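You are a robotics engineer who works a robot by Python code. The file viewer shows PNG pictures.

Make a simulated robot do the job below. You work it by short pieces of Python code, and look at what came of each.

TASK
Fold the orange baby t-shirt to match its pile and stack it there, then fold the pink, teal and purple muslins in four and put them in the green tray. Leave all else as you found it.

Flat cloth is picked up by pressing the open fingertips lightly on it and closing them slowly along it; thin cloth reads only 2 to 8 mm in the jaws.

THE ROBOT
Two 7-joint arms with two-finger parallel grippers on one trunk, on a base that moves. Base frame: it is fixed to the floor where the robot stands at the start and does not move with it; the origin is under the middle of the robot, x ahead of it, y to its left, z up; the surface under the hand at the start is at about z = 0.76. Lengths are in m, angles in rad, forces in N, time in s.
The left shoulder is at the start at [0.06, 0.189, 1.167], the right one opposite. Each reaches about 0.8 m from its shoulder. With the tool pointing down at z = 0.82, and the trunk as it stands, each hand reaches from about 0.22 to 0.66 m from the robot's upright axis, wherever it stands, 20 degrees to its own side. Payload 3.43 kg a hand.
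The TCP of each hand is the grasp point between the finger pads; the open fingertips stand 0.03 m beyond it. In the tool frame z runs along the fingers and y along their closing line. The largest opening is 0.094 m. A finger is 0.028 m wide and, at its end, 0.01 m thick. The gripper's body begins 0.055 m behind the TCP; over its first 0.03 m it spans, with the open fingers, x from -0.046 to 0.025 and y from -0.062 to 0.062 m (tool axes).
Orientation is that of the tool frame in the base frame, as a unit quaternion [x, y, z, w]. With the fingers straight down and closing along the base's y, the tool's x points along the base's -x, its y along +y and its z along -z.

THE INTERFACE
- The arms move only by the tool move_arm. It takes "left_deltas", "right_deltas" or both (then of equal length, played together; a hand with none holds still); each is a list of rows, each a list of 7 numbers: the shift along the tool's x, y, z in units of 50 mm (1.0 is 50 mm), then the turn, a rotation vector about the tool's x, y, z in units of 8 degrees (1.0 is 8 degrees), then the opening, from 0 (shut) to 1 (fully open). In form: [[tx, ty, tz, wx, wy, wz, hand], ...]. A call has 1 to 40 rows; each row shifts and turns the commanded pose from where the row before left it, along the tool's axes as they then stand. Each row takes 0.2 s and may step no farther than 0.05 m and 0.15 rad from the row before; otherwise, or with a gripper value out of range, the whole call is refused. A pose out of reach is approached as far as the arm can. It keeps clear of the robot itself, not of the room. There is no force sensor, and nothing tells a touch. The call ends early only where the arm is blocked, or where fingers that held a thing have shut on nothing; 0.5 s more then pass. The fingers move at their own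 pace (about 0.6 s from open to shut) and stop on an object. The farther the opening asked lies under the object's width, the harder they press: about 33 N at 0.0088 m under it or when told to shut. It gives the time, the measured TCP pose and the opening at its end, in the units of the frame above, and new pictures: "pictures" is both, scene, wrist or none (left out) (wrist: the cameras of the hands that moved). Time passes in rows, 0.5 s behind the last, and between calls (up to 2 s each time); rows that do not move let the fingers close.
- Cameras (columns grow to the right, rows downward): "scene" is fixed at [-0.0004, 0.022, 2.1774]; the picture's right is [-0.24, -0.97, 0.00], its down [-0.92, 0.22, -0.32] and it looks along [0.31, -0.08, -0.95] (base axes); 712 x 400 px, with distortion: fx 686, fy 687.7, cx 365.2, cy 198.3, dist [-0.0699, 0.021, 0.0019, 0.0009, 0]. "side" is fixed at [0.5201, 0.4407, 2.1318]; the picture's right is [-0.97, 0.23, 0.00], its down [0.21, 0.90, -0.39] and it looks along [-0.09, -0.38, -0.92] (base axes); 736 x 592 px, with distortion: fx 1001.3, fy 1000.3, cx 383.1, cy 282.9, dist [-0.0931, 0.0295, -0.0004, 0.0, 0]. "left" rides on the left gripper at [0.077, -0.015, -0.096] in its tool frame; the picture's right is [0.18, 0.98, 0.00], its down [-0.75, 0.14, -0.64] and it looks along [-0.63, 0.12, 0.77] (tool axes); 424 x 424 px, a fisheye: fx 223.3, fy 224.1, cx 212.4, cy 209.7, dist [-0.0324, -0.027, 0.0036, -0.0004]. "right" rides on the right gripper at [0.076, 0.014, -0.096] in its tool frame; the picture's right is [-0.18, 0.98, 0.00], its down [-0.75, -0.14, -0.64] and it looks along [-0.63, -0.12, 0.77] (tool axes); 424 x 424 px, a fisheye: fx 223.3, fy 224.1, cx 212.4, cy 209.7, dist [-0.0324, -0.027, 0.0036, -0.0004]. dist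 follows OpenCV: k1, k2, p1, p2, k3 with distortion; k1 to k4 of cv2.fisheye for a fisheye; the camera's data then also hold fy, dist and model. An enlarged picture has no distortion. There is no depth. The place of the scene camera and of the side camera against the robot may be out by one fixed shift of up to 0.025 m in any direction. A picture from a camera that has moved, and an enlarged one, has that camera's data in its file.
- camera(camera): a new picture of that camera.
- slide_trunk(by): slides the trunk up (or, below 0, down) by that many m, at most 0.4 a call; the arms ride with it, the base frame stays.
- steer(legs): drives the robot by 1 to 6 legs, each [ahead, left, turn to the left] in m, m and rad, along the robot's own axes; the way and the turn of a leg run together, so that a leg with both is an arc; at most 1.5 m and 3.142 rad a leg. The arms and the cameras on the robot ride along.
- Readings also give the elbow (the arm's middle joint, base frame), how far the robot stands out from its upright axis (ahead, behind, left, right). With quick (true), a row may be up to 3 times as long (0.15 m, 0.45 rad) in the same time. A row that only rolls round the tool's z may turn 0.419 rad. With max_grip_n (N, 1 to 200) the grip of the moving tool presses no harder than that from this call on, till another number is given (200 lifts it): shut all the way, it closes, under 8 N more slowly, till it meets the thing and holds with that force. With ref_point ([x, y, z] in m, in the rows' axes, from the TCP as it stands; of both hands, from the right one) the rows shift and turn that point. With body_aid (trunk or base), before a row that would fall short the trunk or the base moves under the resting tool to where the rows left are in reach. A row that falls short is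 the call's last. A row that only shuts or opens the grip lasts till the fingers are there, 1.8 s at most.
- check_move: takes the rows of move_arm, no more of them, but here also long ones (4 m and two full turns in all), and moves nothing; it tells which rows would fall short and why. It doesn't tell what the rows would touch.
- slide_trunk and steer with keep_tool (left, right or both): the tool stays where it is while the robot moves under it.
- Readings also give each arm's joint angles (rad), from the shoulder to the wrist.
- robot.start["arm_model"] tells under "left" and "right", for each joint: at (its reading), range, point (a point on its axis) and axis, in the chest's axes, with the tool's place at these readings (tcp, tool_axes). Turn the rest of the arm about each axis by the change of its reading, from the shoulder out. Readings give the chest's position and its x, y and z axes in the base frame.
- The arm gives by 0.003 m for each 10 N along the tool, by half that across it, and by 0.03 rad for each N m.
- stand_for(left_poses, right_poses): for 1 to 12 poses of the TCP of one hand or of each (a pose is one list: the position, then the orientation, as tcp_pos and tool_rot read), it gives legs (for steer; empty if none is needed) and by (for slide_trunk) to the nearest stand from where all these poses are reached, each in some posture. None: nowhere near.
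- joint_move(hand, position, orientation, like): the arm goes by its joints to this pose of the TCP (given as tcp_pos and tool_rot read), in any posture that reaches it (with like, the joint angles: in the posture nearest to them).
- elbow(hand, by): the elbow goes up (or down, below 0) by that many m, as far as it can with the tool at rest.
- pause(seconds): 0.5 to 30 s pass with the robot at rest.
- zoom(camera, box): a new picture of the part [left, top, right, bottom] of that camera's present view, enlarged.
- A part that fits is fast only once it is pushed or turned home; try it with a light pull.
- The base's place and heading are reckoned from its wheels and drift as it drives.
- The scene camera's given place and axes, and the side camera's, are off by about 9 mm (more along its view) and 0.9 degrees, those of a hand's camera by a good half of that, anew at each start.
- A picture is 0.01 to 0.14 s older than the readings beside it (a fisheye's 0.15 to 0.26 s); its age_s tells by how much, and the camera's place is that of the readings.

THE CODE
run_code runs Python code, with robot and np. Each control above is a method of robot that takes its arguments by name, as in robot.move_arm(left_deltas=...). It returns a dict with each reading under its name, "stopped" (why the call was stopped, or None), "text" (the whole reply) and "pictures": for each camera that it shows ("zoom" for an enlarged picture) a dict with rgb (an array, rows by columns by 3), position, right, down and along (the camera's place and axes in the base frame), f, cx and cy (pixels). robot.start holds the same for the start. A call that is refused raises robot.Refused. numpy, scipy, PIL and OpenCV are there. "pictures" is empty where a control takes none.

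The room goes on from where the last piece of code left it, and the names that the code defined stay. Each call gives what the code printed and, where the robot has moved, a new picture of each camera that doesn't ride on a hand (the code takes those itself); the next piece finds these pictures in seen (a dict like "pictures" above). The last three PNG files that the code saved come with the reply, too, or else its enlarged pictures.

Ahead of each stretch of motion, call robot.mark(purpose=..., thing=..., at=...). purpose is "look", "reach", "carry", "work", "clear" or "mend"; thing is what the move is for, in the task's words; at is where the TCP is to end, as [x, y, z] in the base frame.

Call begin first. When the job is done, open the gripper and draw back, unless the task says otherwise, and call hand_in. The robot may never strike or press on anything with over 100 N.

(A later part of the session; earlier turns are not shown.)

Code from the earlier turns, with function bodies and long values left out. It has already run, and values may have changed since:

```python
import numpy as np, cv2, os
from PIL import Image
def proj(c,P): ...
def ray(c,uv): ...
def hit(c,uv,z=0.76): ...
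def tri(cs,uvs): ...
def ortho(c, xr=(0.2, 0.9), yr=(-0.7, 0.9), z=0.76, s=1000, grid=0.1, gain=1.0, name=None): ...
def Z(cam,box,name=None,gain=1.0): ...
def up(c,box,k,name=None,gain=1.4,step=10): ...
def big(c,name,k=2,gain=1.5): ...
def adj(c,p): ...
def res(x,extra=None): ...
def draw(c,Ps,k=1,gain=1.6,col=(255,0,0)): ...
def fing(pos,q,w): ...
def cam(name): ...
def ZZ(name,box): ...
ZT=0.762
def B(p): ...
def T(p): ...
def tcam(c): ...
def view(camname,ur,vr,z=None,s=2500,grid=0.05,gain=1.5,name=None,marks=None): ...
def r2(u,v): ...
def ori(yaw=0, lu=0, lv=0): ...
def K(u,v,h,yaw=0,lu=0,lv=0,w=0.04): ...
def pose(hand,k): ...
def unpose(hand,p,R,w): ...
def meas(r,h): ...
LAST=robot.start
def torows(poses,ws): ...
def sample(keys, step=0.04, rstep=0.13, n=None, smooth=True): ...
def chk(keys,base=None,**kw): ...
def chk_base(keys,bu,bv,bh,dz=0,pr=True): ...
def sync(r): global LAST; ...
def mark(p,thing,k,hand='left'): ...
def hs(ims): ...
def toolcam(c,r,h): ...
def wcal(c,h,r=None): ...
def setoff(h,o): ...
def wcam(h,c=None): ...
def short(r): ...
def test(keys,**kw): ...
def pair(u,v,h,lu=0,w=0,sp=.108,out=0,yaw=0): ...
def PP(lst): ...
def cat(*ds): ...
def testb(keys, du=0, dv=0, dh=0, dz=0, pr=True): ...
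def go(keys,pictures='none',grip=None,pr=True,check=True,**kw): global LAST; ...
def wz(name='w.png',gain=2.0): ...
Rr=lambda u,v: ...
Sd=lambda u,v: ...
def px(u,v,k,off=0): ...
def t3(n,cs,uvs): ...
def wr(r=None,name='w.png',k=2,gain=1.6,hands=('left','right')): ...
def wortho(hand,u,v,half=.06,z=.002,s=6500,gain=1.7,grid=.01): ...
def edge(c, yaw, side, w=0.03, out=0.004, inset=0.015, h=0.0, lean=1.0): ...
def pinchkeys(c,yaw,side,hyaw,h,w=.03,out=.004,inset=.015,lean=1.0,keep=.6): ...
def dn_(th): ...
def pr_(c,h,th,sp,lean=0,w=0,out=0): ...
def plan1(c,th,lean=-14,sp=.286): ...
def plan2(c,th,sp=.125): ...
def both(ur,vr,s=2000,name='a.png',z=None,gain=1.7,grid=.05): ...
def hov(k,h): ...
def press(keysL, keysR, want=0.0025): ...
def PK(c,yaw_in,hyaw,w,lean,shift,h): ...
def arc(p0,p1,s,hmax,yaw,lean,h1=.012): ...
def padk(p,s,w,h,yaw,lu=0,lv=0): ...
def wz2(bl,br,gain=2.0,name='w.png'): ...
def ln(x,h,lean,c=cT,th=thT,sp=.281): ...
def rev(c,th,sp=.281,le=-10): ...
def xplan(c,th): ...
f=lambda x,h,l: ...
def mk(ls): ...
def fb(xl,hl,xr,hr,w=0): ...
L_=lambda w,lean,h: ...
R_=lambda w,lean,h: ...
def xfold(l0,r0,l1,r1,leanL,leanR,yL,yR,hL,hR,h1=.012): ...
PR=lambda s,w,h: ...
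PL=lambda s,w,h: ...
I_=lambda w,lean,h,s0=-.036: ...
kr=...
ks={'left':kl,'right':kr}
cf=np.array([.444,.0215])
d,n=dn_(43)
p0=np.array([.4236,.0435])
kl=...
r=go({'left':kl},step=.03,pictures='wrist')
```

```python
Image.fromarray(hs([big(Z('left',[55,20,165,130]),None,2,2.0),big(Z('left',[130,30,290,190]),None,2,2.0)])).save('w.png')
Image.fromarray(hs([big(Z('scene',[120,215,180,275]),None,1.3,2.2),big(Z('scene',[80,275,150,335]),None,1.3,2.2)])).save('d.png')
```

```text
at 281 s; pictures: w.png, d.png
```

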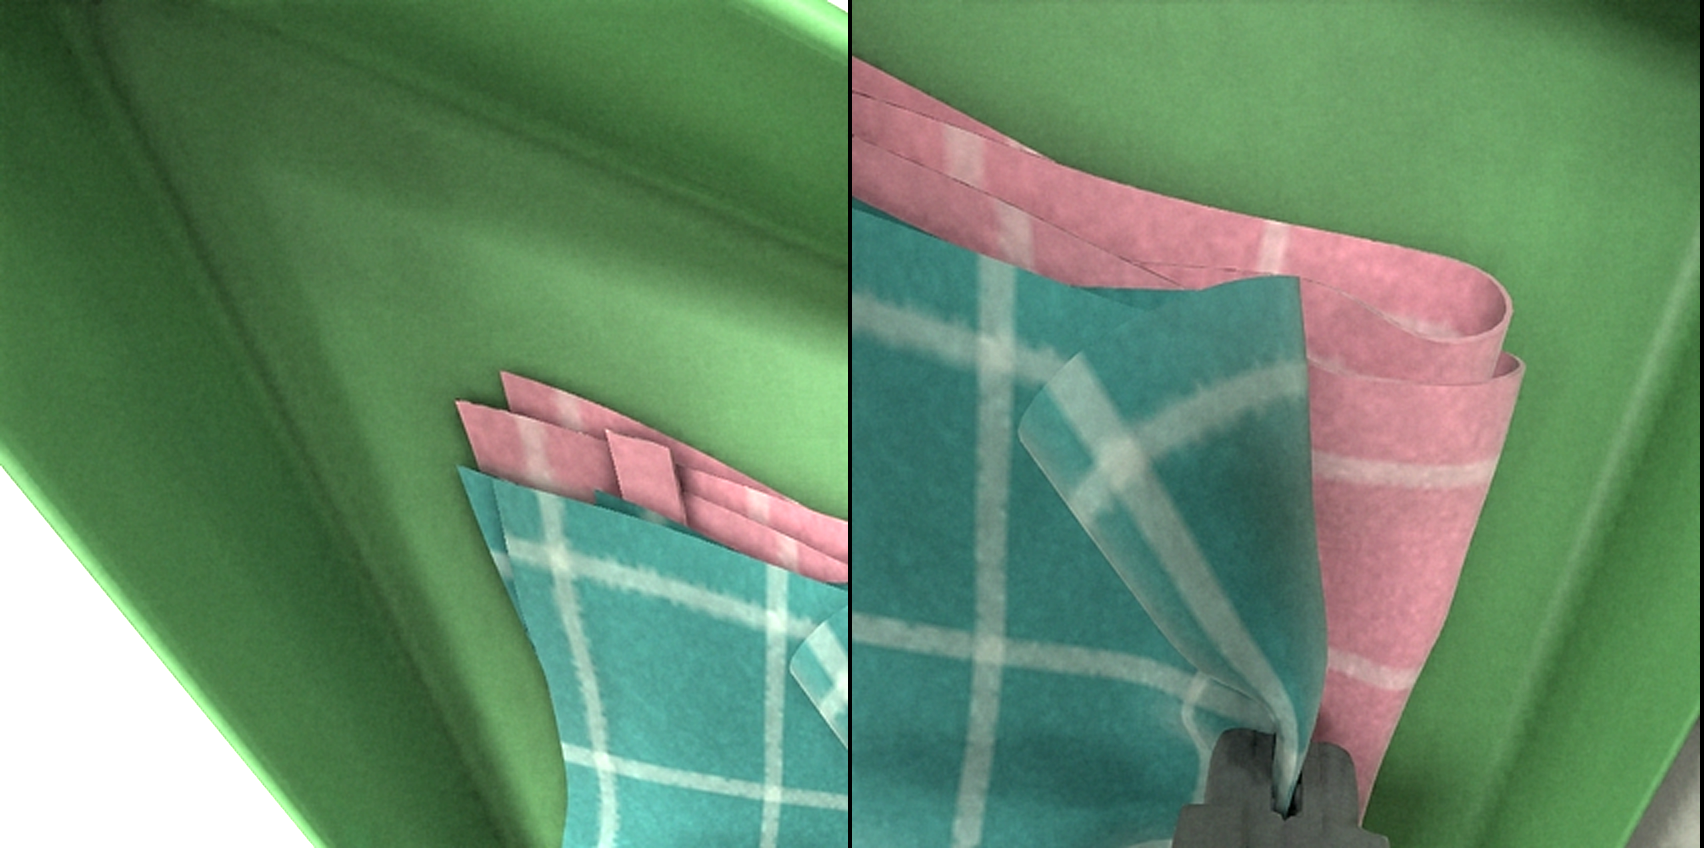

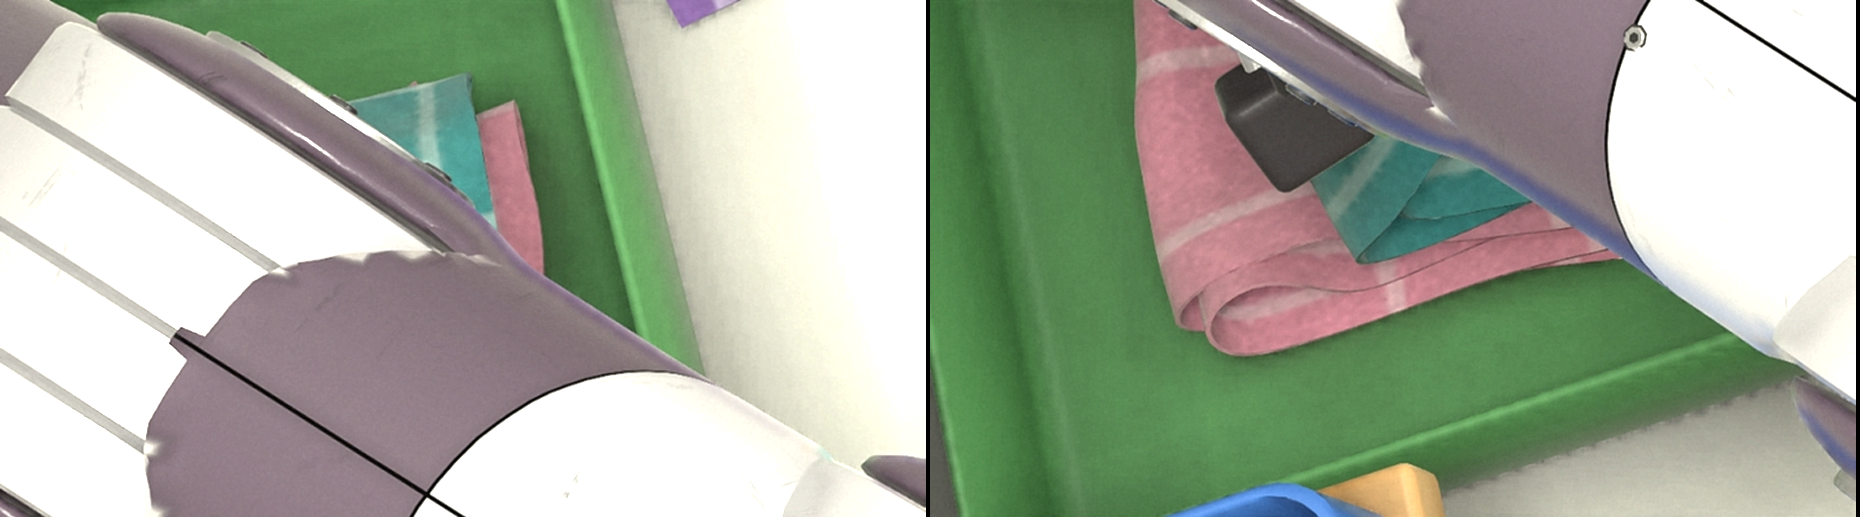

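```python
ims=[Z('left',[60,25,130,95])['rgb'].astype(float) for _ in range(3)]
im=np.clip(np.mean(ims,0)*2.4,0,255).astype(np.uint8)
Image.fromarray(cv2.resize(im,None,fx=2.6,fy=2.6,interpolation=cv2.INTER_CUBIC)).save('w.png')
```

```text
at 281 s; pictures: w.png
```

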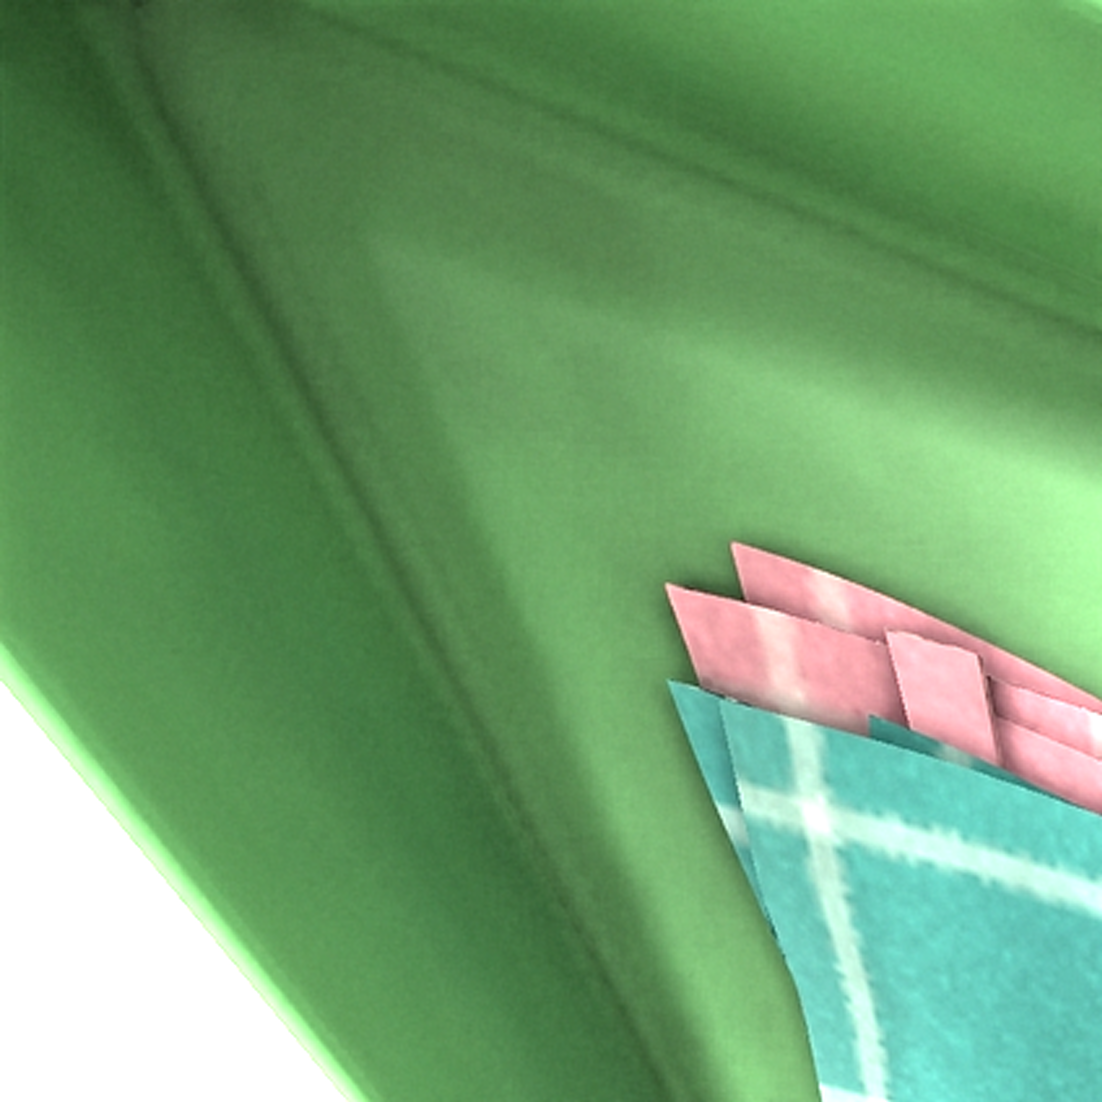

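```python
mark('carry','teal muslin',K(.453,.476,.032,-15))
r=go({'left':[K(.453,.47,.046,-8,0,-8,0),K(.453,.476,.031,-15,0,-5,0)]},step=.015)
ks={'left':[K(.455,.490,.040,-10,0,-14,.034),K(.45,.488,.07,-5,0,-16,.04)]}
mark('clear','teal muslin',ks['left'][-1])
r=go(ks,n=[4,3],pictures='wrist')
Image.fromarray(hs([big(cam('left'),None,2,1.6),ortho(wcam('left'),(.31,.61),(.28,.58),ZT+.025,2800,.02,1.7)])).save('w.png')
Image.fromarray(big(Z('scene',[30,160,250,350]),None,1.6,1.8)).save('d.png')
```

```text
left 4 rows; meas [  0.4549   0.4784   0.0285 -15.1941  -0.1957  -4.9742   0.0035] err mm [ 1.9  2.4 -2.5]
left 7 rows; meas [  0.4506   0.4897   0.068   -5.0844  -0.0273 -15.6883   0.0398] err mm [ 0.6  1.7 -2. ]
at 285 s; pictures: scene, side, w.png, d.png
```

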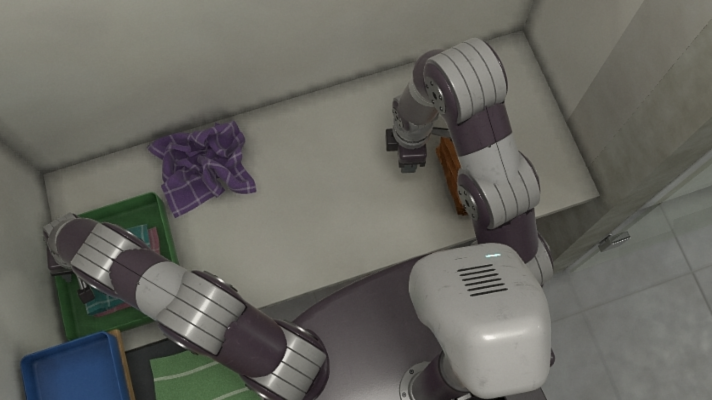

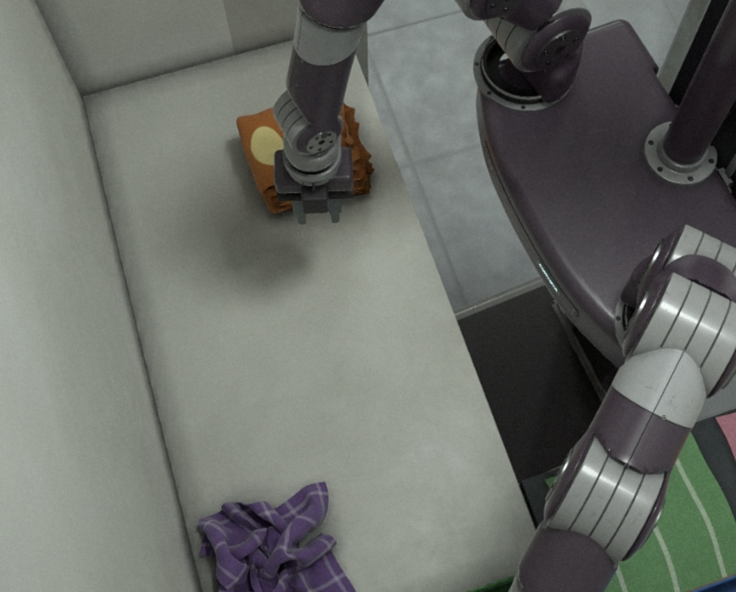

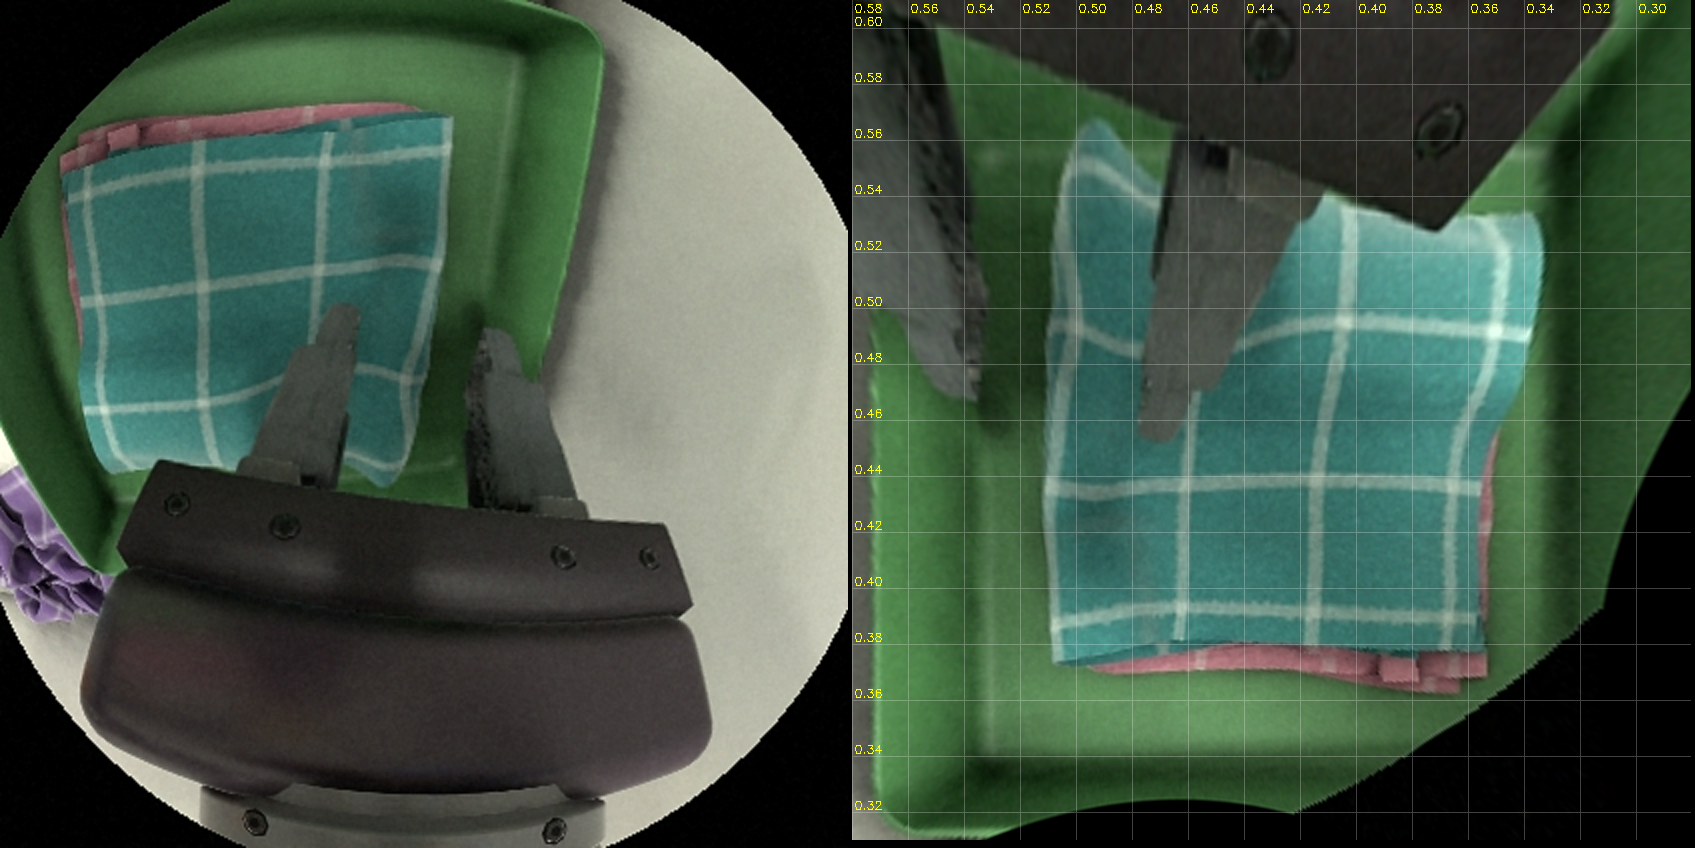

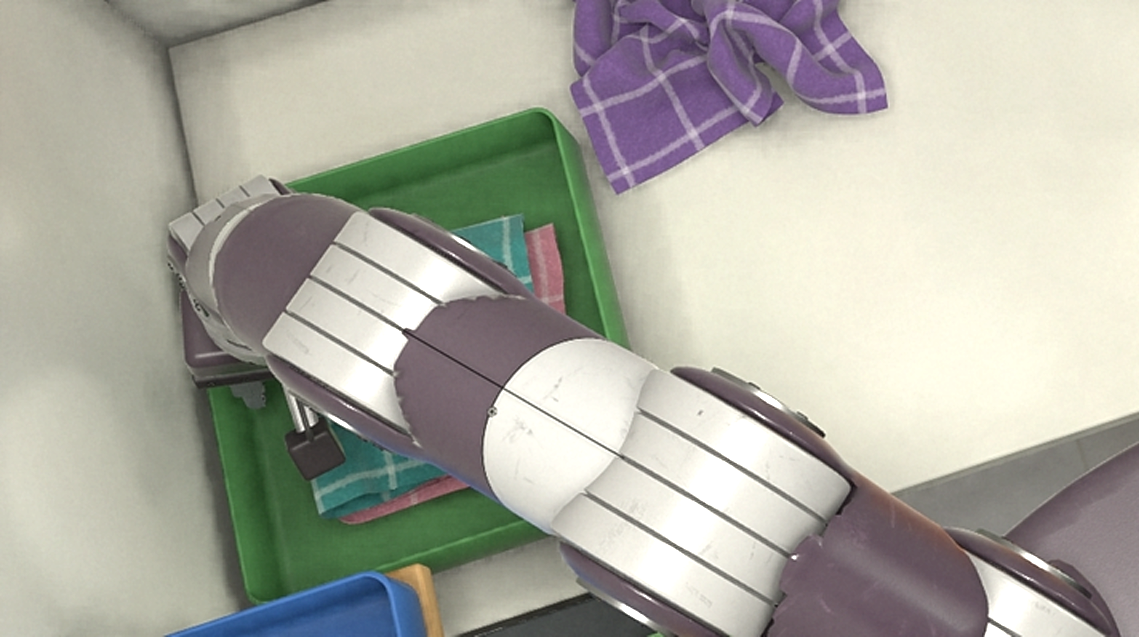

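```python
a,zs1=view('side',(.51,.74),(.07,.32),s=3400,gain=2.2,grid=.02)
b,zs2=view('scene',(.51,.74),(.07,.32),s=3400,gain=2.0,grid=.02);Image.fromarray(hs([a,b])).save('b.png')
```

```text
at 285 s; pictures: b.png
```

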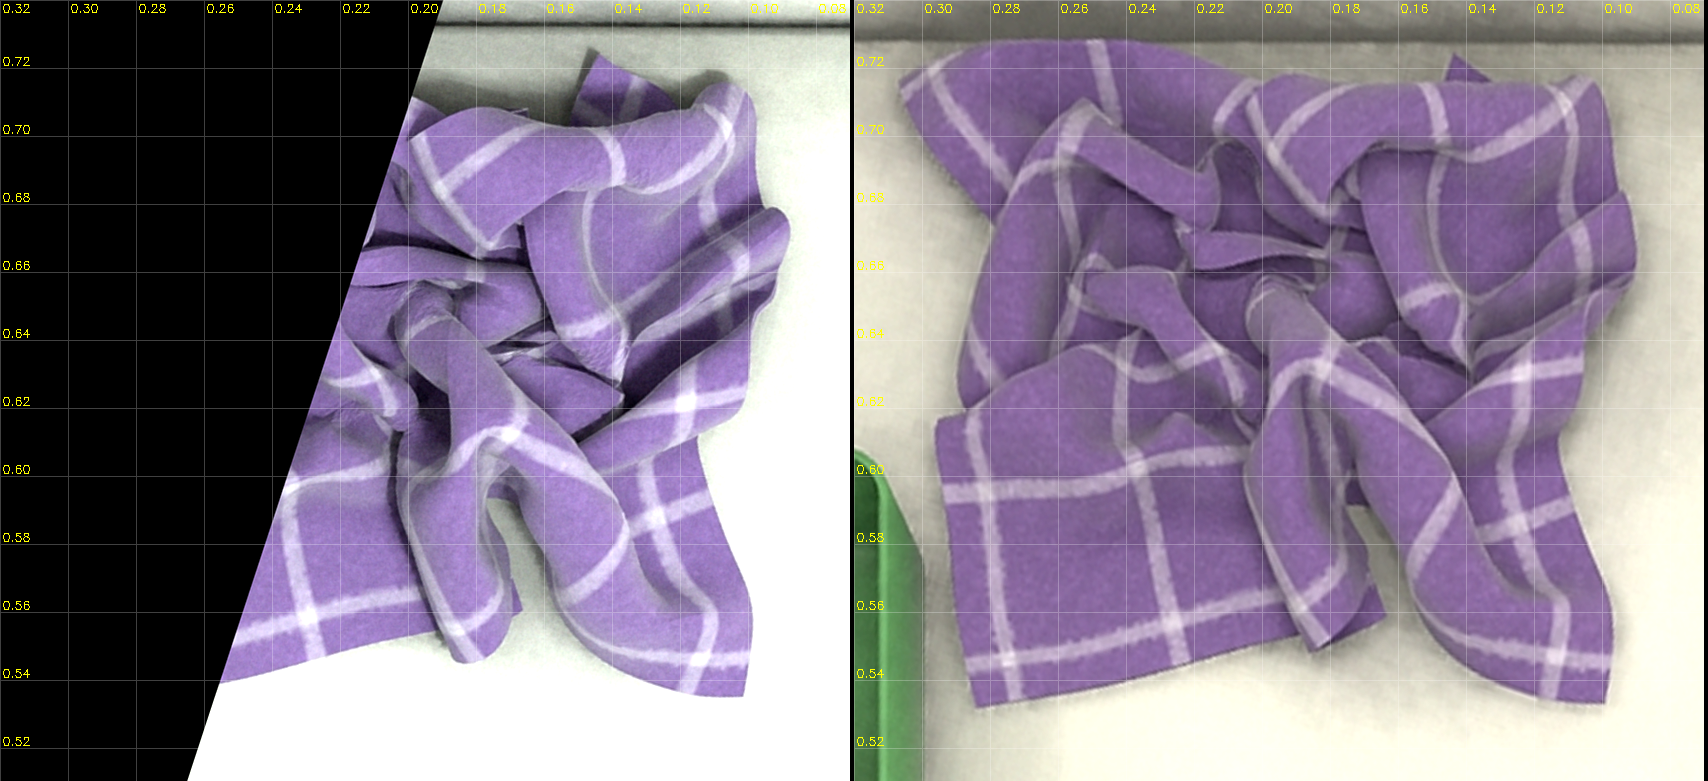

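```python
pL=pinchkeys((.530,.288),10,1,-80,.0005,w=.034,inset=.017,out=.003,lean=1.3);pR=pinchkeys((.533,.106),-4,-1,86,-.0035,w=.034,inset=.017,out=.003,lean=1.3)
hl=hov(pL[0],.035);hr=hov(pR[0],.035);print(hl,hr)
ks={'left':[K(.46,.45,.12,-15,0,-12,.036),K(.505,.35,.135,-52,0,-4,.034),K(.543,.278,.095,-77,0,0,.034),hl],
    'right':[K(.455,-.16,.155,77,0,0,.034),K(.50,-.02,.13,81,-2,-2,.034),K(.54,.10,.08,85,-2,-2,.034),hr]}
ok=test(cat(ks,{'left':[pL[1],pL[2]],'right':[pR[1],pR[2]]}));print(ok)
if ok:
    mark('reach','purple muslin',pL[1])
    r=go(ks,rstep=.14)
    print(LAST['left_joint angles'],LAST['right_joint angles'])
    Image.fromarray(hs([wortho('left',.55,.275,.05,s=7000),wortho('right',.55,.12,.05,s=7000)])).save('a.png')
    Image.fromarray(big(Z('scene',[30,160,250,350]),None,1.6,1.8)).save('d.png')
    Image.fromarray(big(cam('left'),None,2.2,1.7)).save('w.png')
```

```text
[  0.5467   0.2737   0.035  -80.      -1.2803  -0.2257   0.034 ] [ 0.5482  0.122   0.035  86.     -1.2968  0.0907  0.034 ]
True
left 13 rows; meas [  0.5469   0.2749   0.0335 -80.0857  -1.3019   0.1086   0.0335] err mm [ 0.2  1.2 -1.5]
right 13 rows; meas [ 0.5502  0.1223  0.034  86.0966 -1.3668  0.1901  0.0331] err mm [ 2.1  0.3 -1. ]
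[0.264, 0.883, 0.628, 1.066, 0.017, 0.539, -1.765] [-0.675, 1.501, -0.159, 0.93, -0.026, 0.85, -0.721]
at 288 s; pictures: scene, side, a.png, d.png, w.png
```

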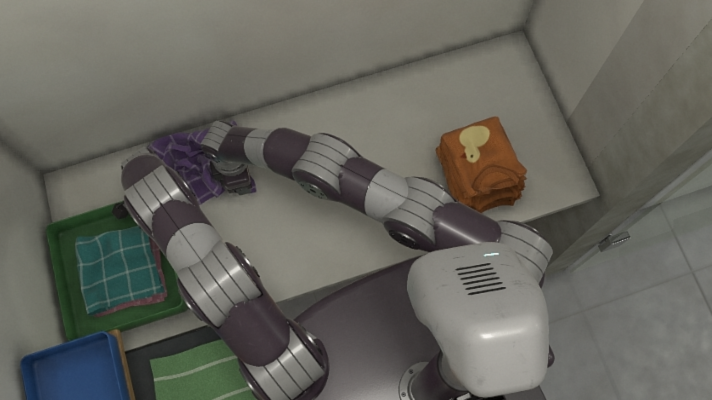

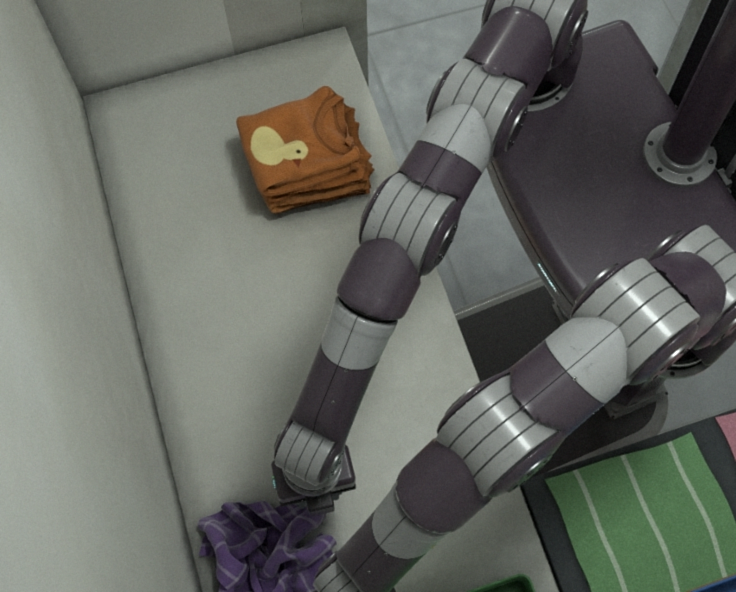

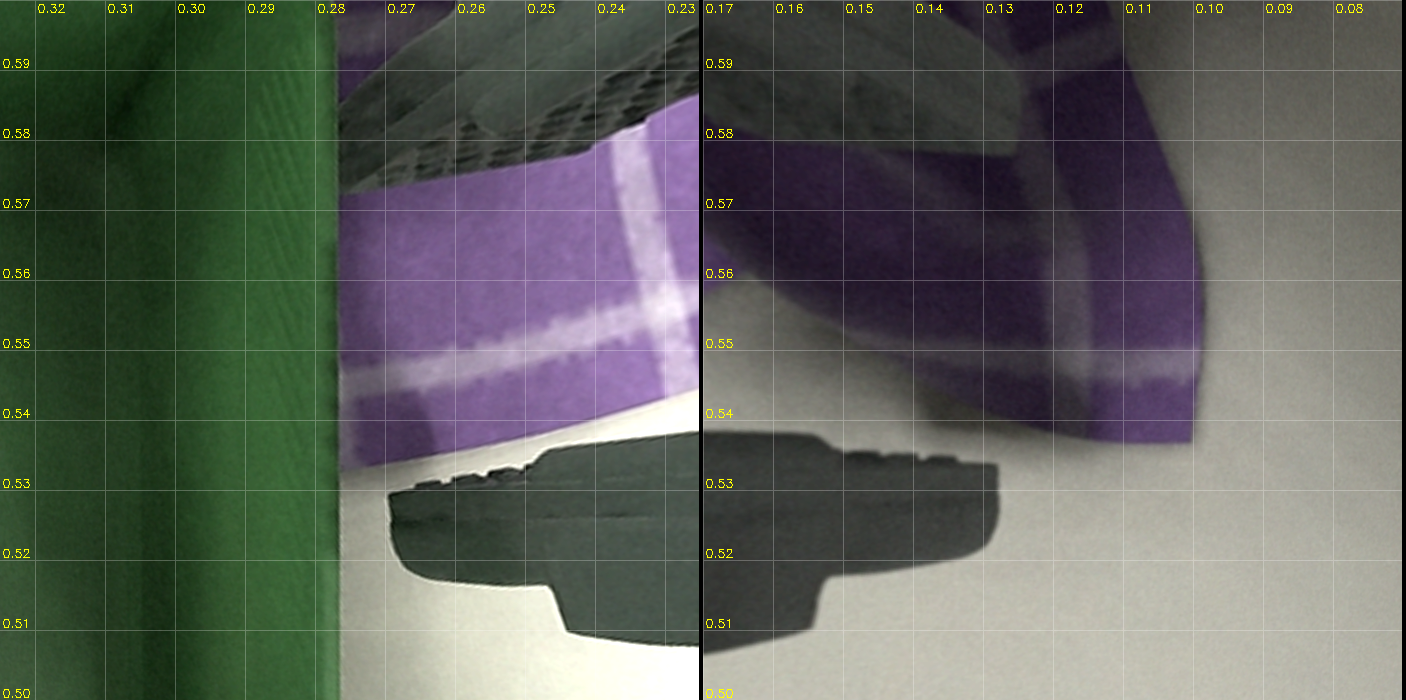

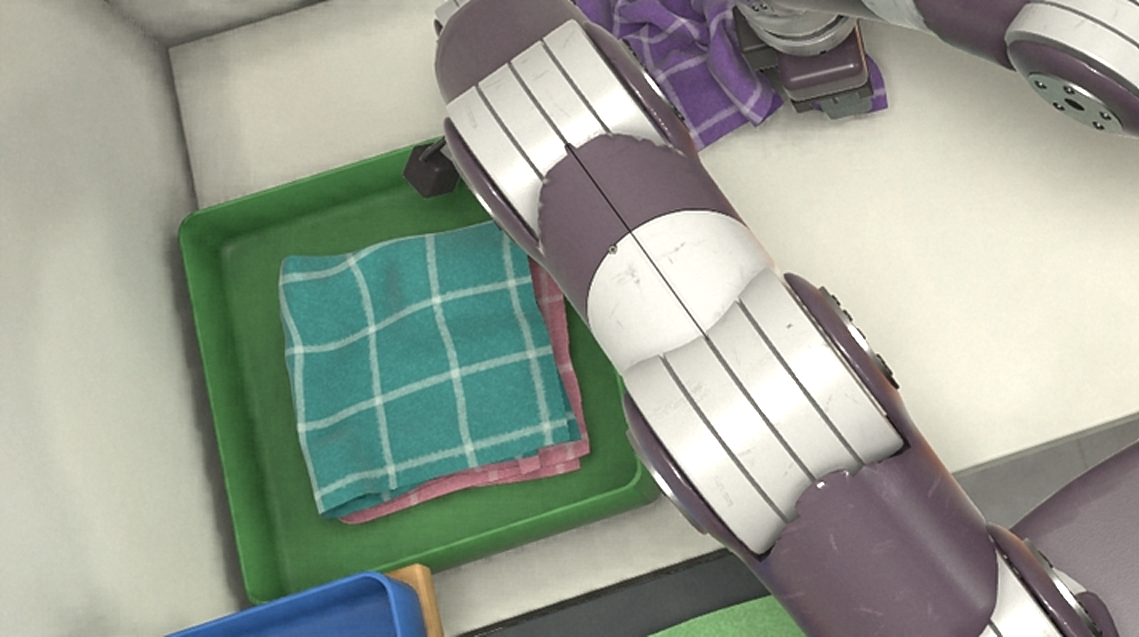

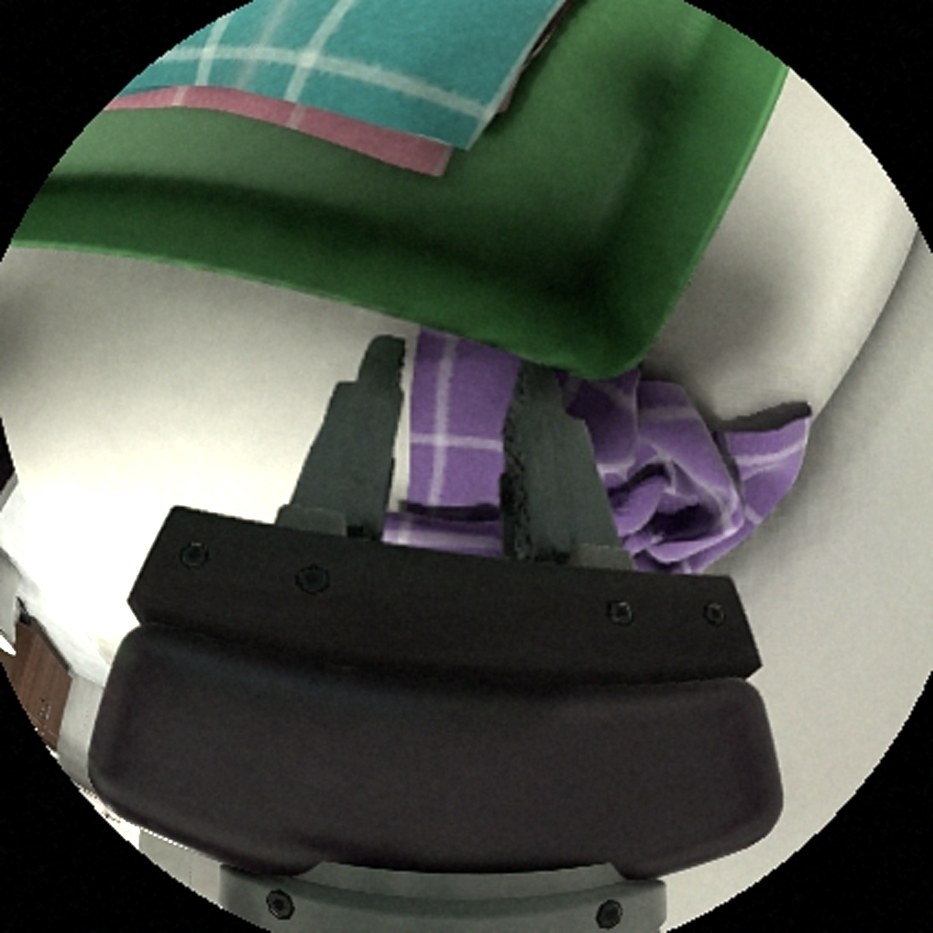

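```python
pL=pinchkeys((.531,.289),10,1,-81,.0008,w=.034,inset=.020,out=.003,lean=1.3);pR=pinchkeys((.5372,.1003),2,-1,91,-.0035,w=.034,inset=.017,out=.003,lean=1.3)
for k in pL: k[5]-=1.2
mark('reach','purple muslin',pL[2])
r=go({'left':[pL[0],pL[1]],'right':[pR[0],pR[1]]},n=[2,2])
wz(gain=2.4)
```

```text
left 4 rows; meas [  0.5483   0.273    0.003  -81.141   -1.3436  -1.0972   0.0335] err mm [0.  1.3 2.2]
right 4 rows; meas [ 0.5526  0.1181 -0.0006 90.6381 -1.2115  0.1294  0.0328] err mm [2.  0.3 2.9]
at 290 s; pictures: scene, side, w.png
```

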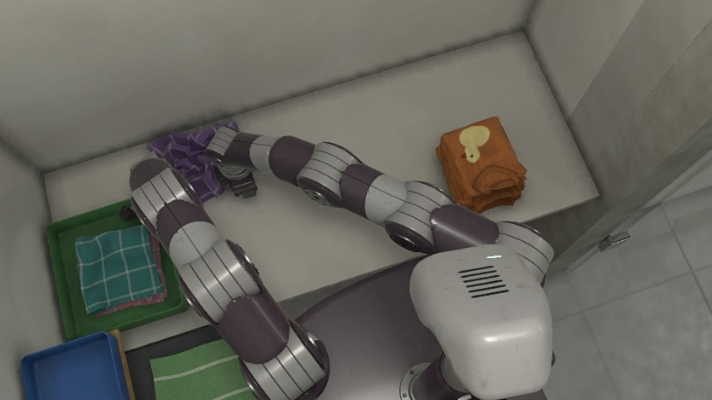

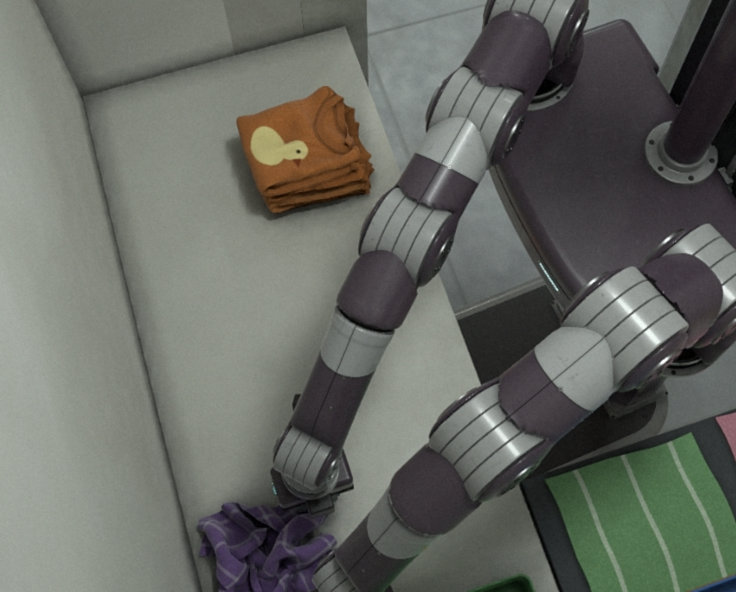

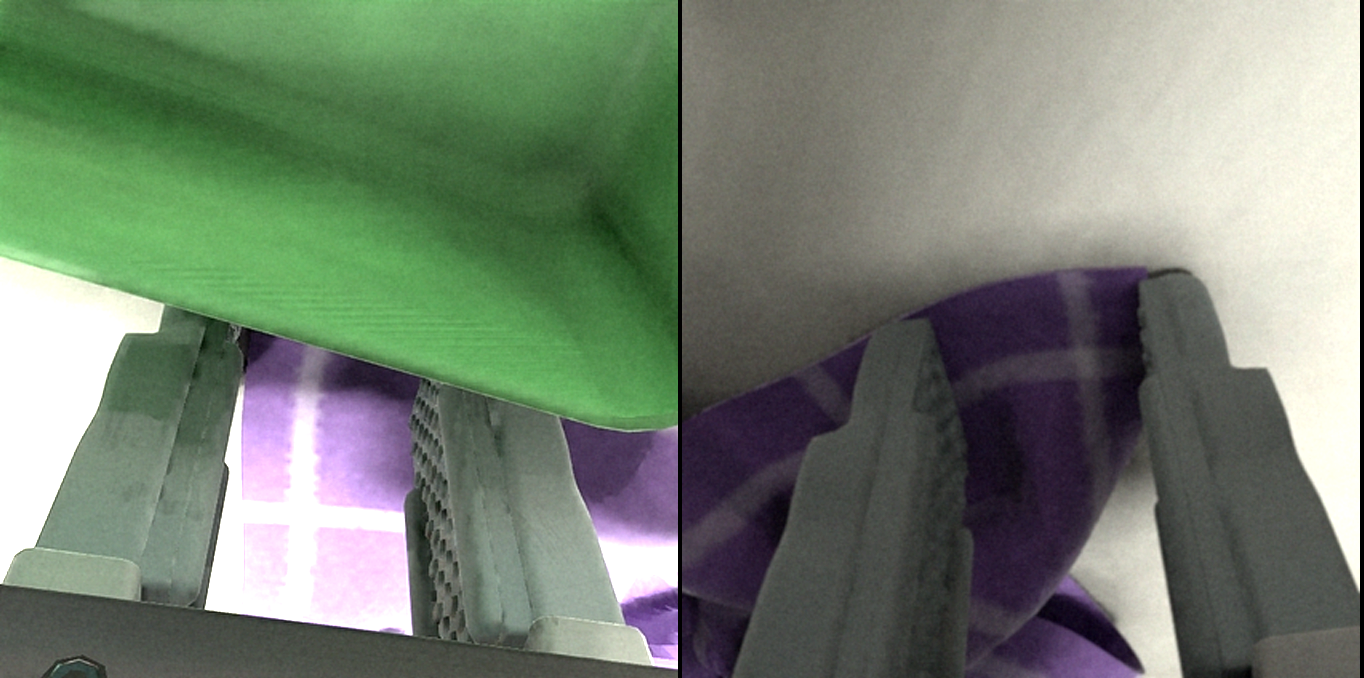

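```python
a=pL[2].copy();a[1]-=.002;a[2]=.0004;b=pR[2].copy();b[2]=-.0032
r=go({'left':[a,a],'right':[b,b]},n=[6,1],smooth=False)
print(r['left_grip_width'],r['right_grip_width'])
wz(gain=2.4)
```

```text
left 7 rows; meas [  0.5578   0.2723   0.0032 -81.141   -1.6624  -1.2695   0.0023] err mm [-0.5  0.8  2.8]
right 7 rows; meas [ 0.5626  0.1183 -0.001  90.9619 -1.3017 -0.114   0.0027] err mm [1.8 0.2 2.2]
0.0023 0.0027
at 291 s; pictures: scene, side, w.png
```

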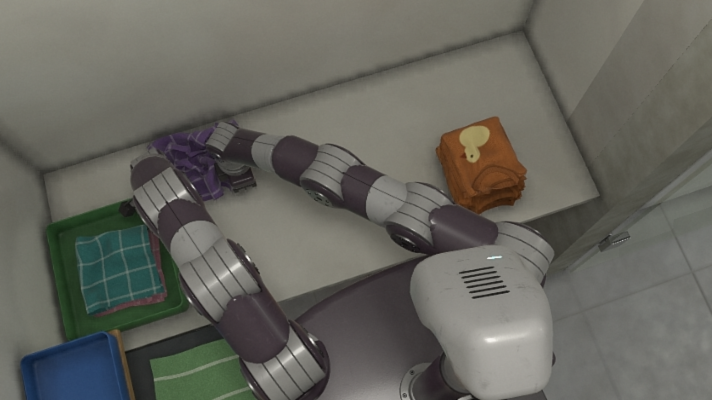

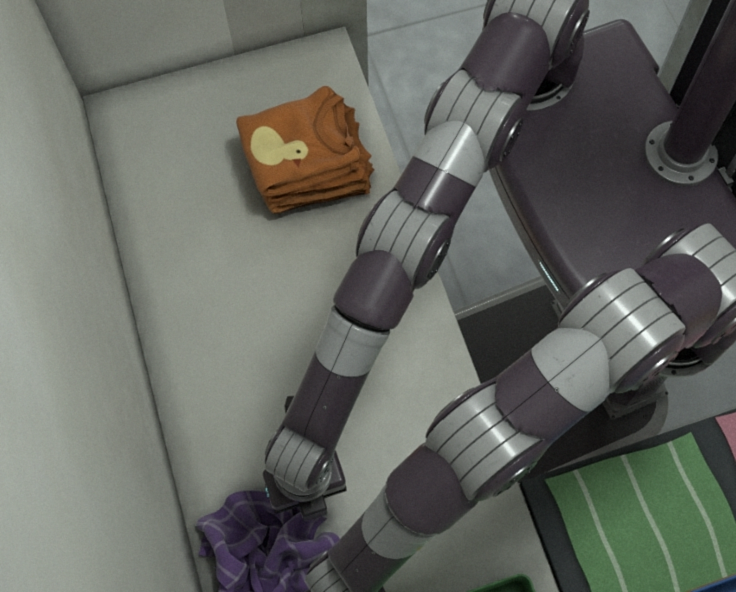

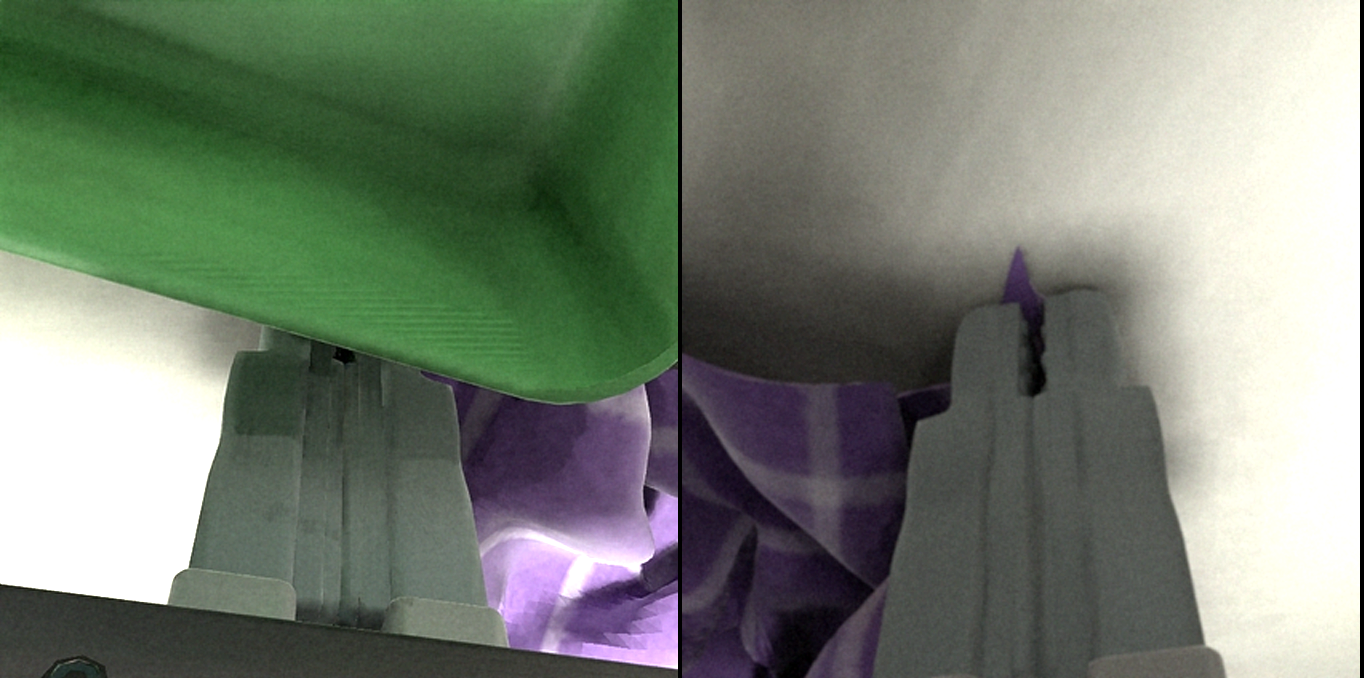

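```python
cP=np.array([.47,-.03]);thP=22
f=lambda x,h,l,sp=.282:ln(x,h,l,cP,thP,sp)
top=f(.105,.315,-17);print(top)
up2={'left':[K(.552,.262,.05,-80,-2,-2,0),K(.54,.215,.15,-76,-7,-4,0),K(.525,.165,.25,-71,-13,-6,0),top[0]],
     'right':[K(.556,.095,.05,93,-3,-2,0),K(.575,-.01,.15,101,-7,-4,0),K(.612,-.09,.25,109,-13,-6,0),top[1]]}
print([round(float(np.linalg.norm(a[:3]-b[:3])),3) for a,b in zip(up2['left'],up2['right'])])
lay2=PP([f(.062,.30,-14),f(.02,.265,-10),f(-.045,.20,-4),f(-.085,.145,0)])
ok=test(cat(up2,lay2));print(ok)
if ok:
    mark('work','purple muslin',top[0])
    r=go(up2,step=[.02,.03,.035,.035],pictures='wrist');print(r['left_grip_width'],r['right_grip_width'])
    wr(r)
    Image.fromarray(big(Z('side',[130,230,480,540]),None,1.5,2.4)).save('d.png')
    Image.fromarray(big(Z('scene',[215,50,405,215]),None,1.8,2)).save('b.png')
```

```text
(array([  0.5145,   0.1401,   0.315 , -68.    , -15.7621,  -6.3683,   0.    ]), array([  0.6202,  -0.1214,   0.315 , 112.    , -15.7621,  -6.3683,   0.    ]))
[0.167, 0.228, 0.269, 0.282]
True
left 15 rows; meas [  0.5138   0.1399   0.3144 -68.0811 -15.891   -5.9512   0.0023] err mm [-0.7 -0.1 -0.6]
right 15 rows; meas [  0.6202  -0.1216   0.3151 112.177  -15.7644  -6.2175   0.0027] err mm [ 0.  -0.2  0.1]
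0.0023 0.0027
at 297 s; pictures: scene, side, w.png, d.png, b.png
```

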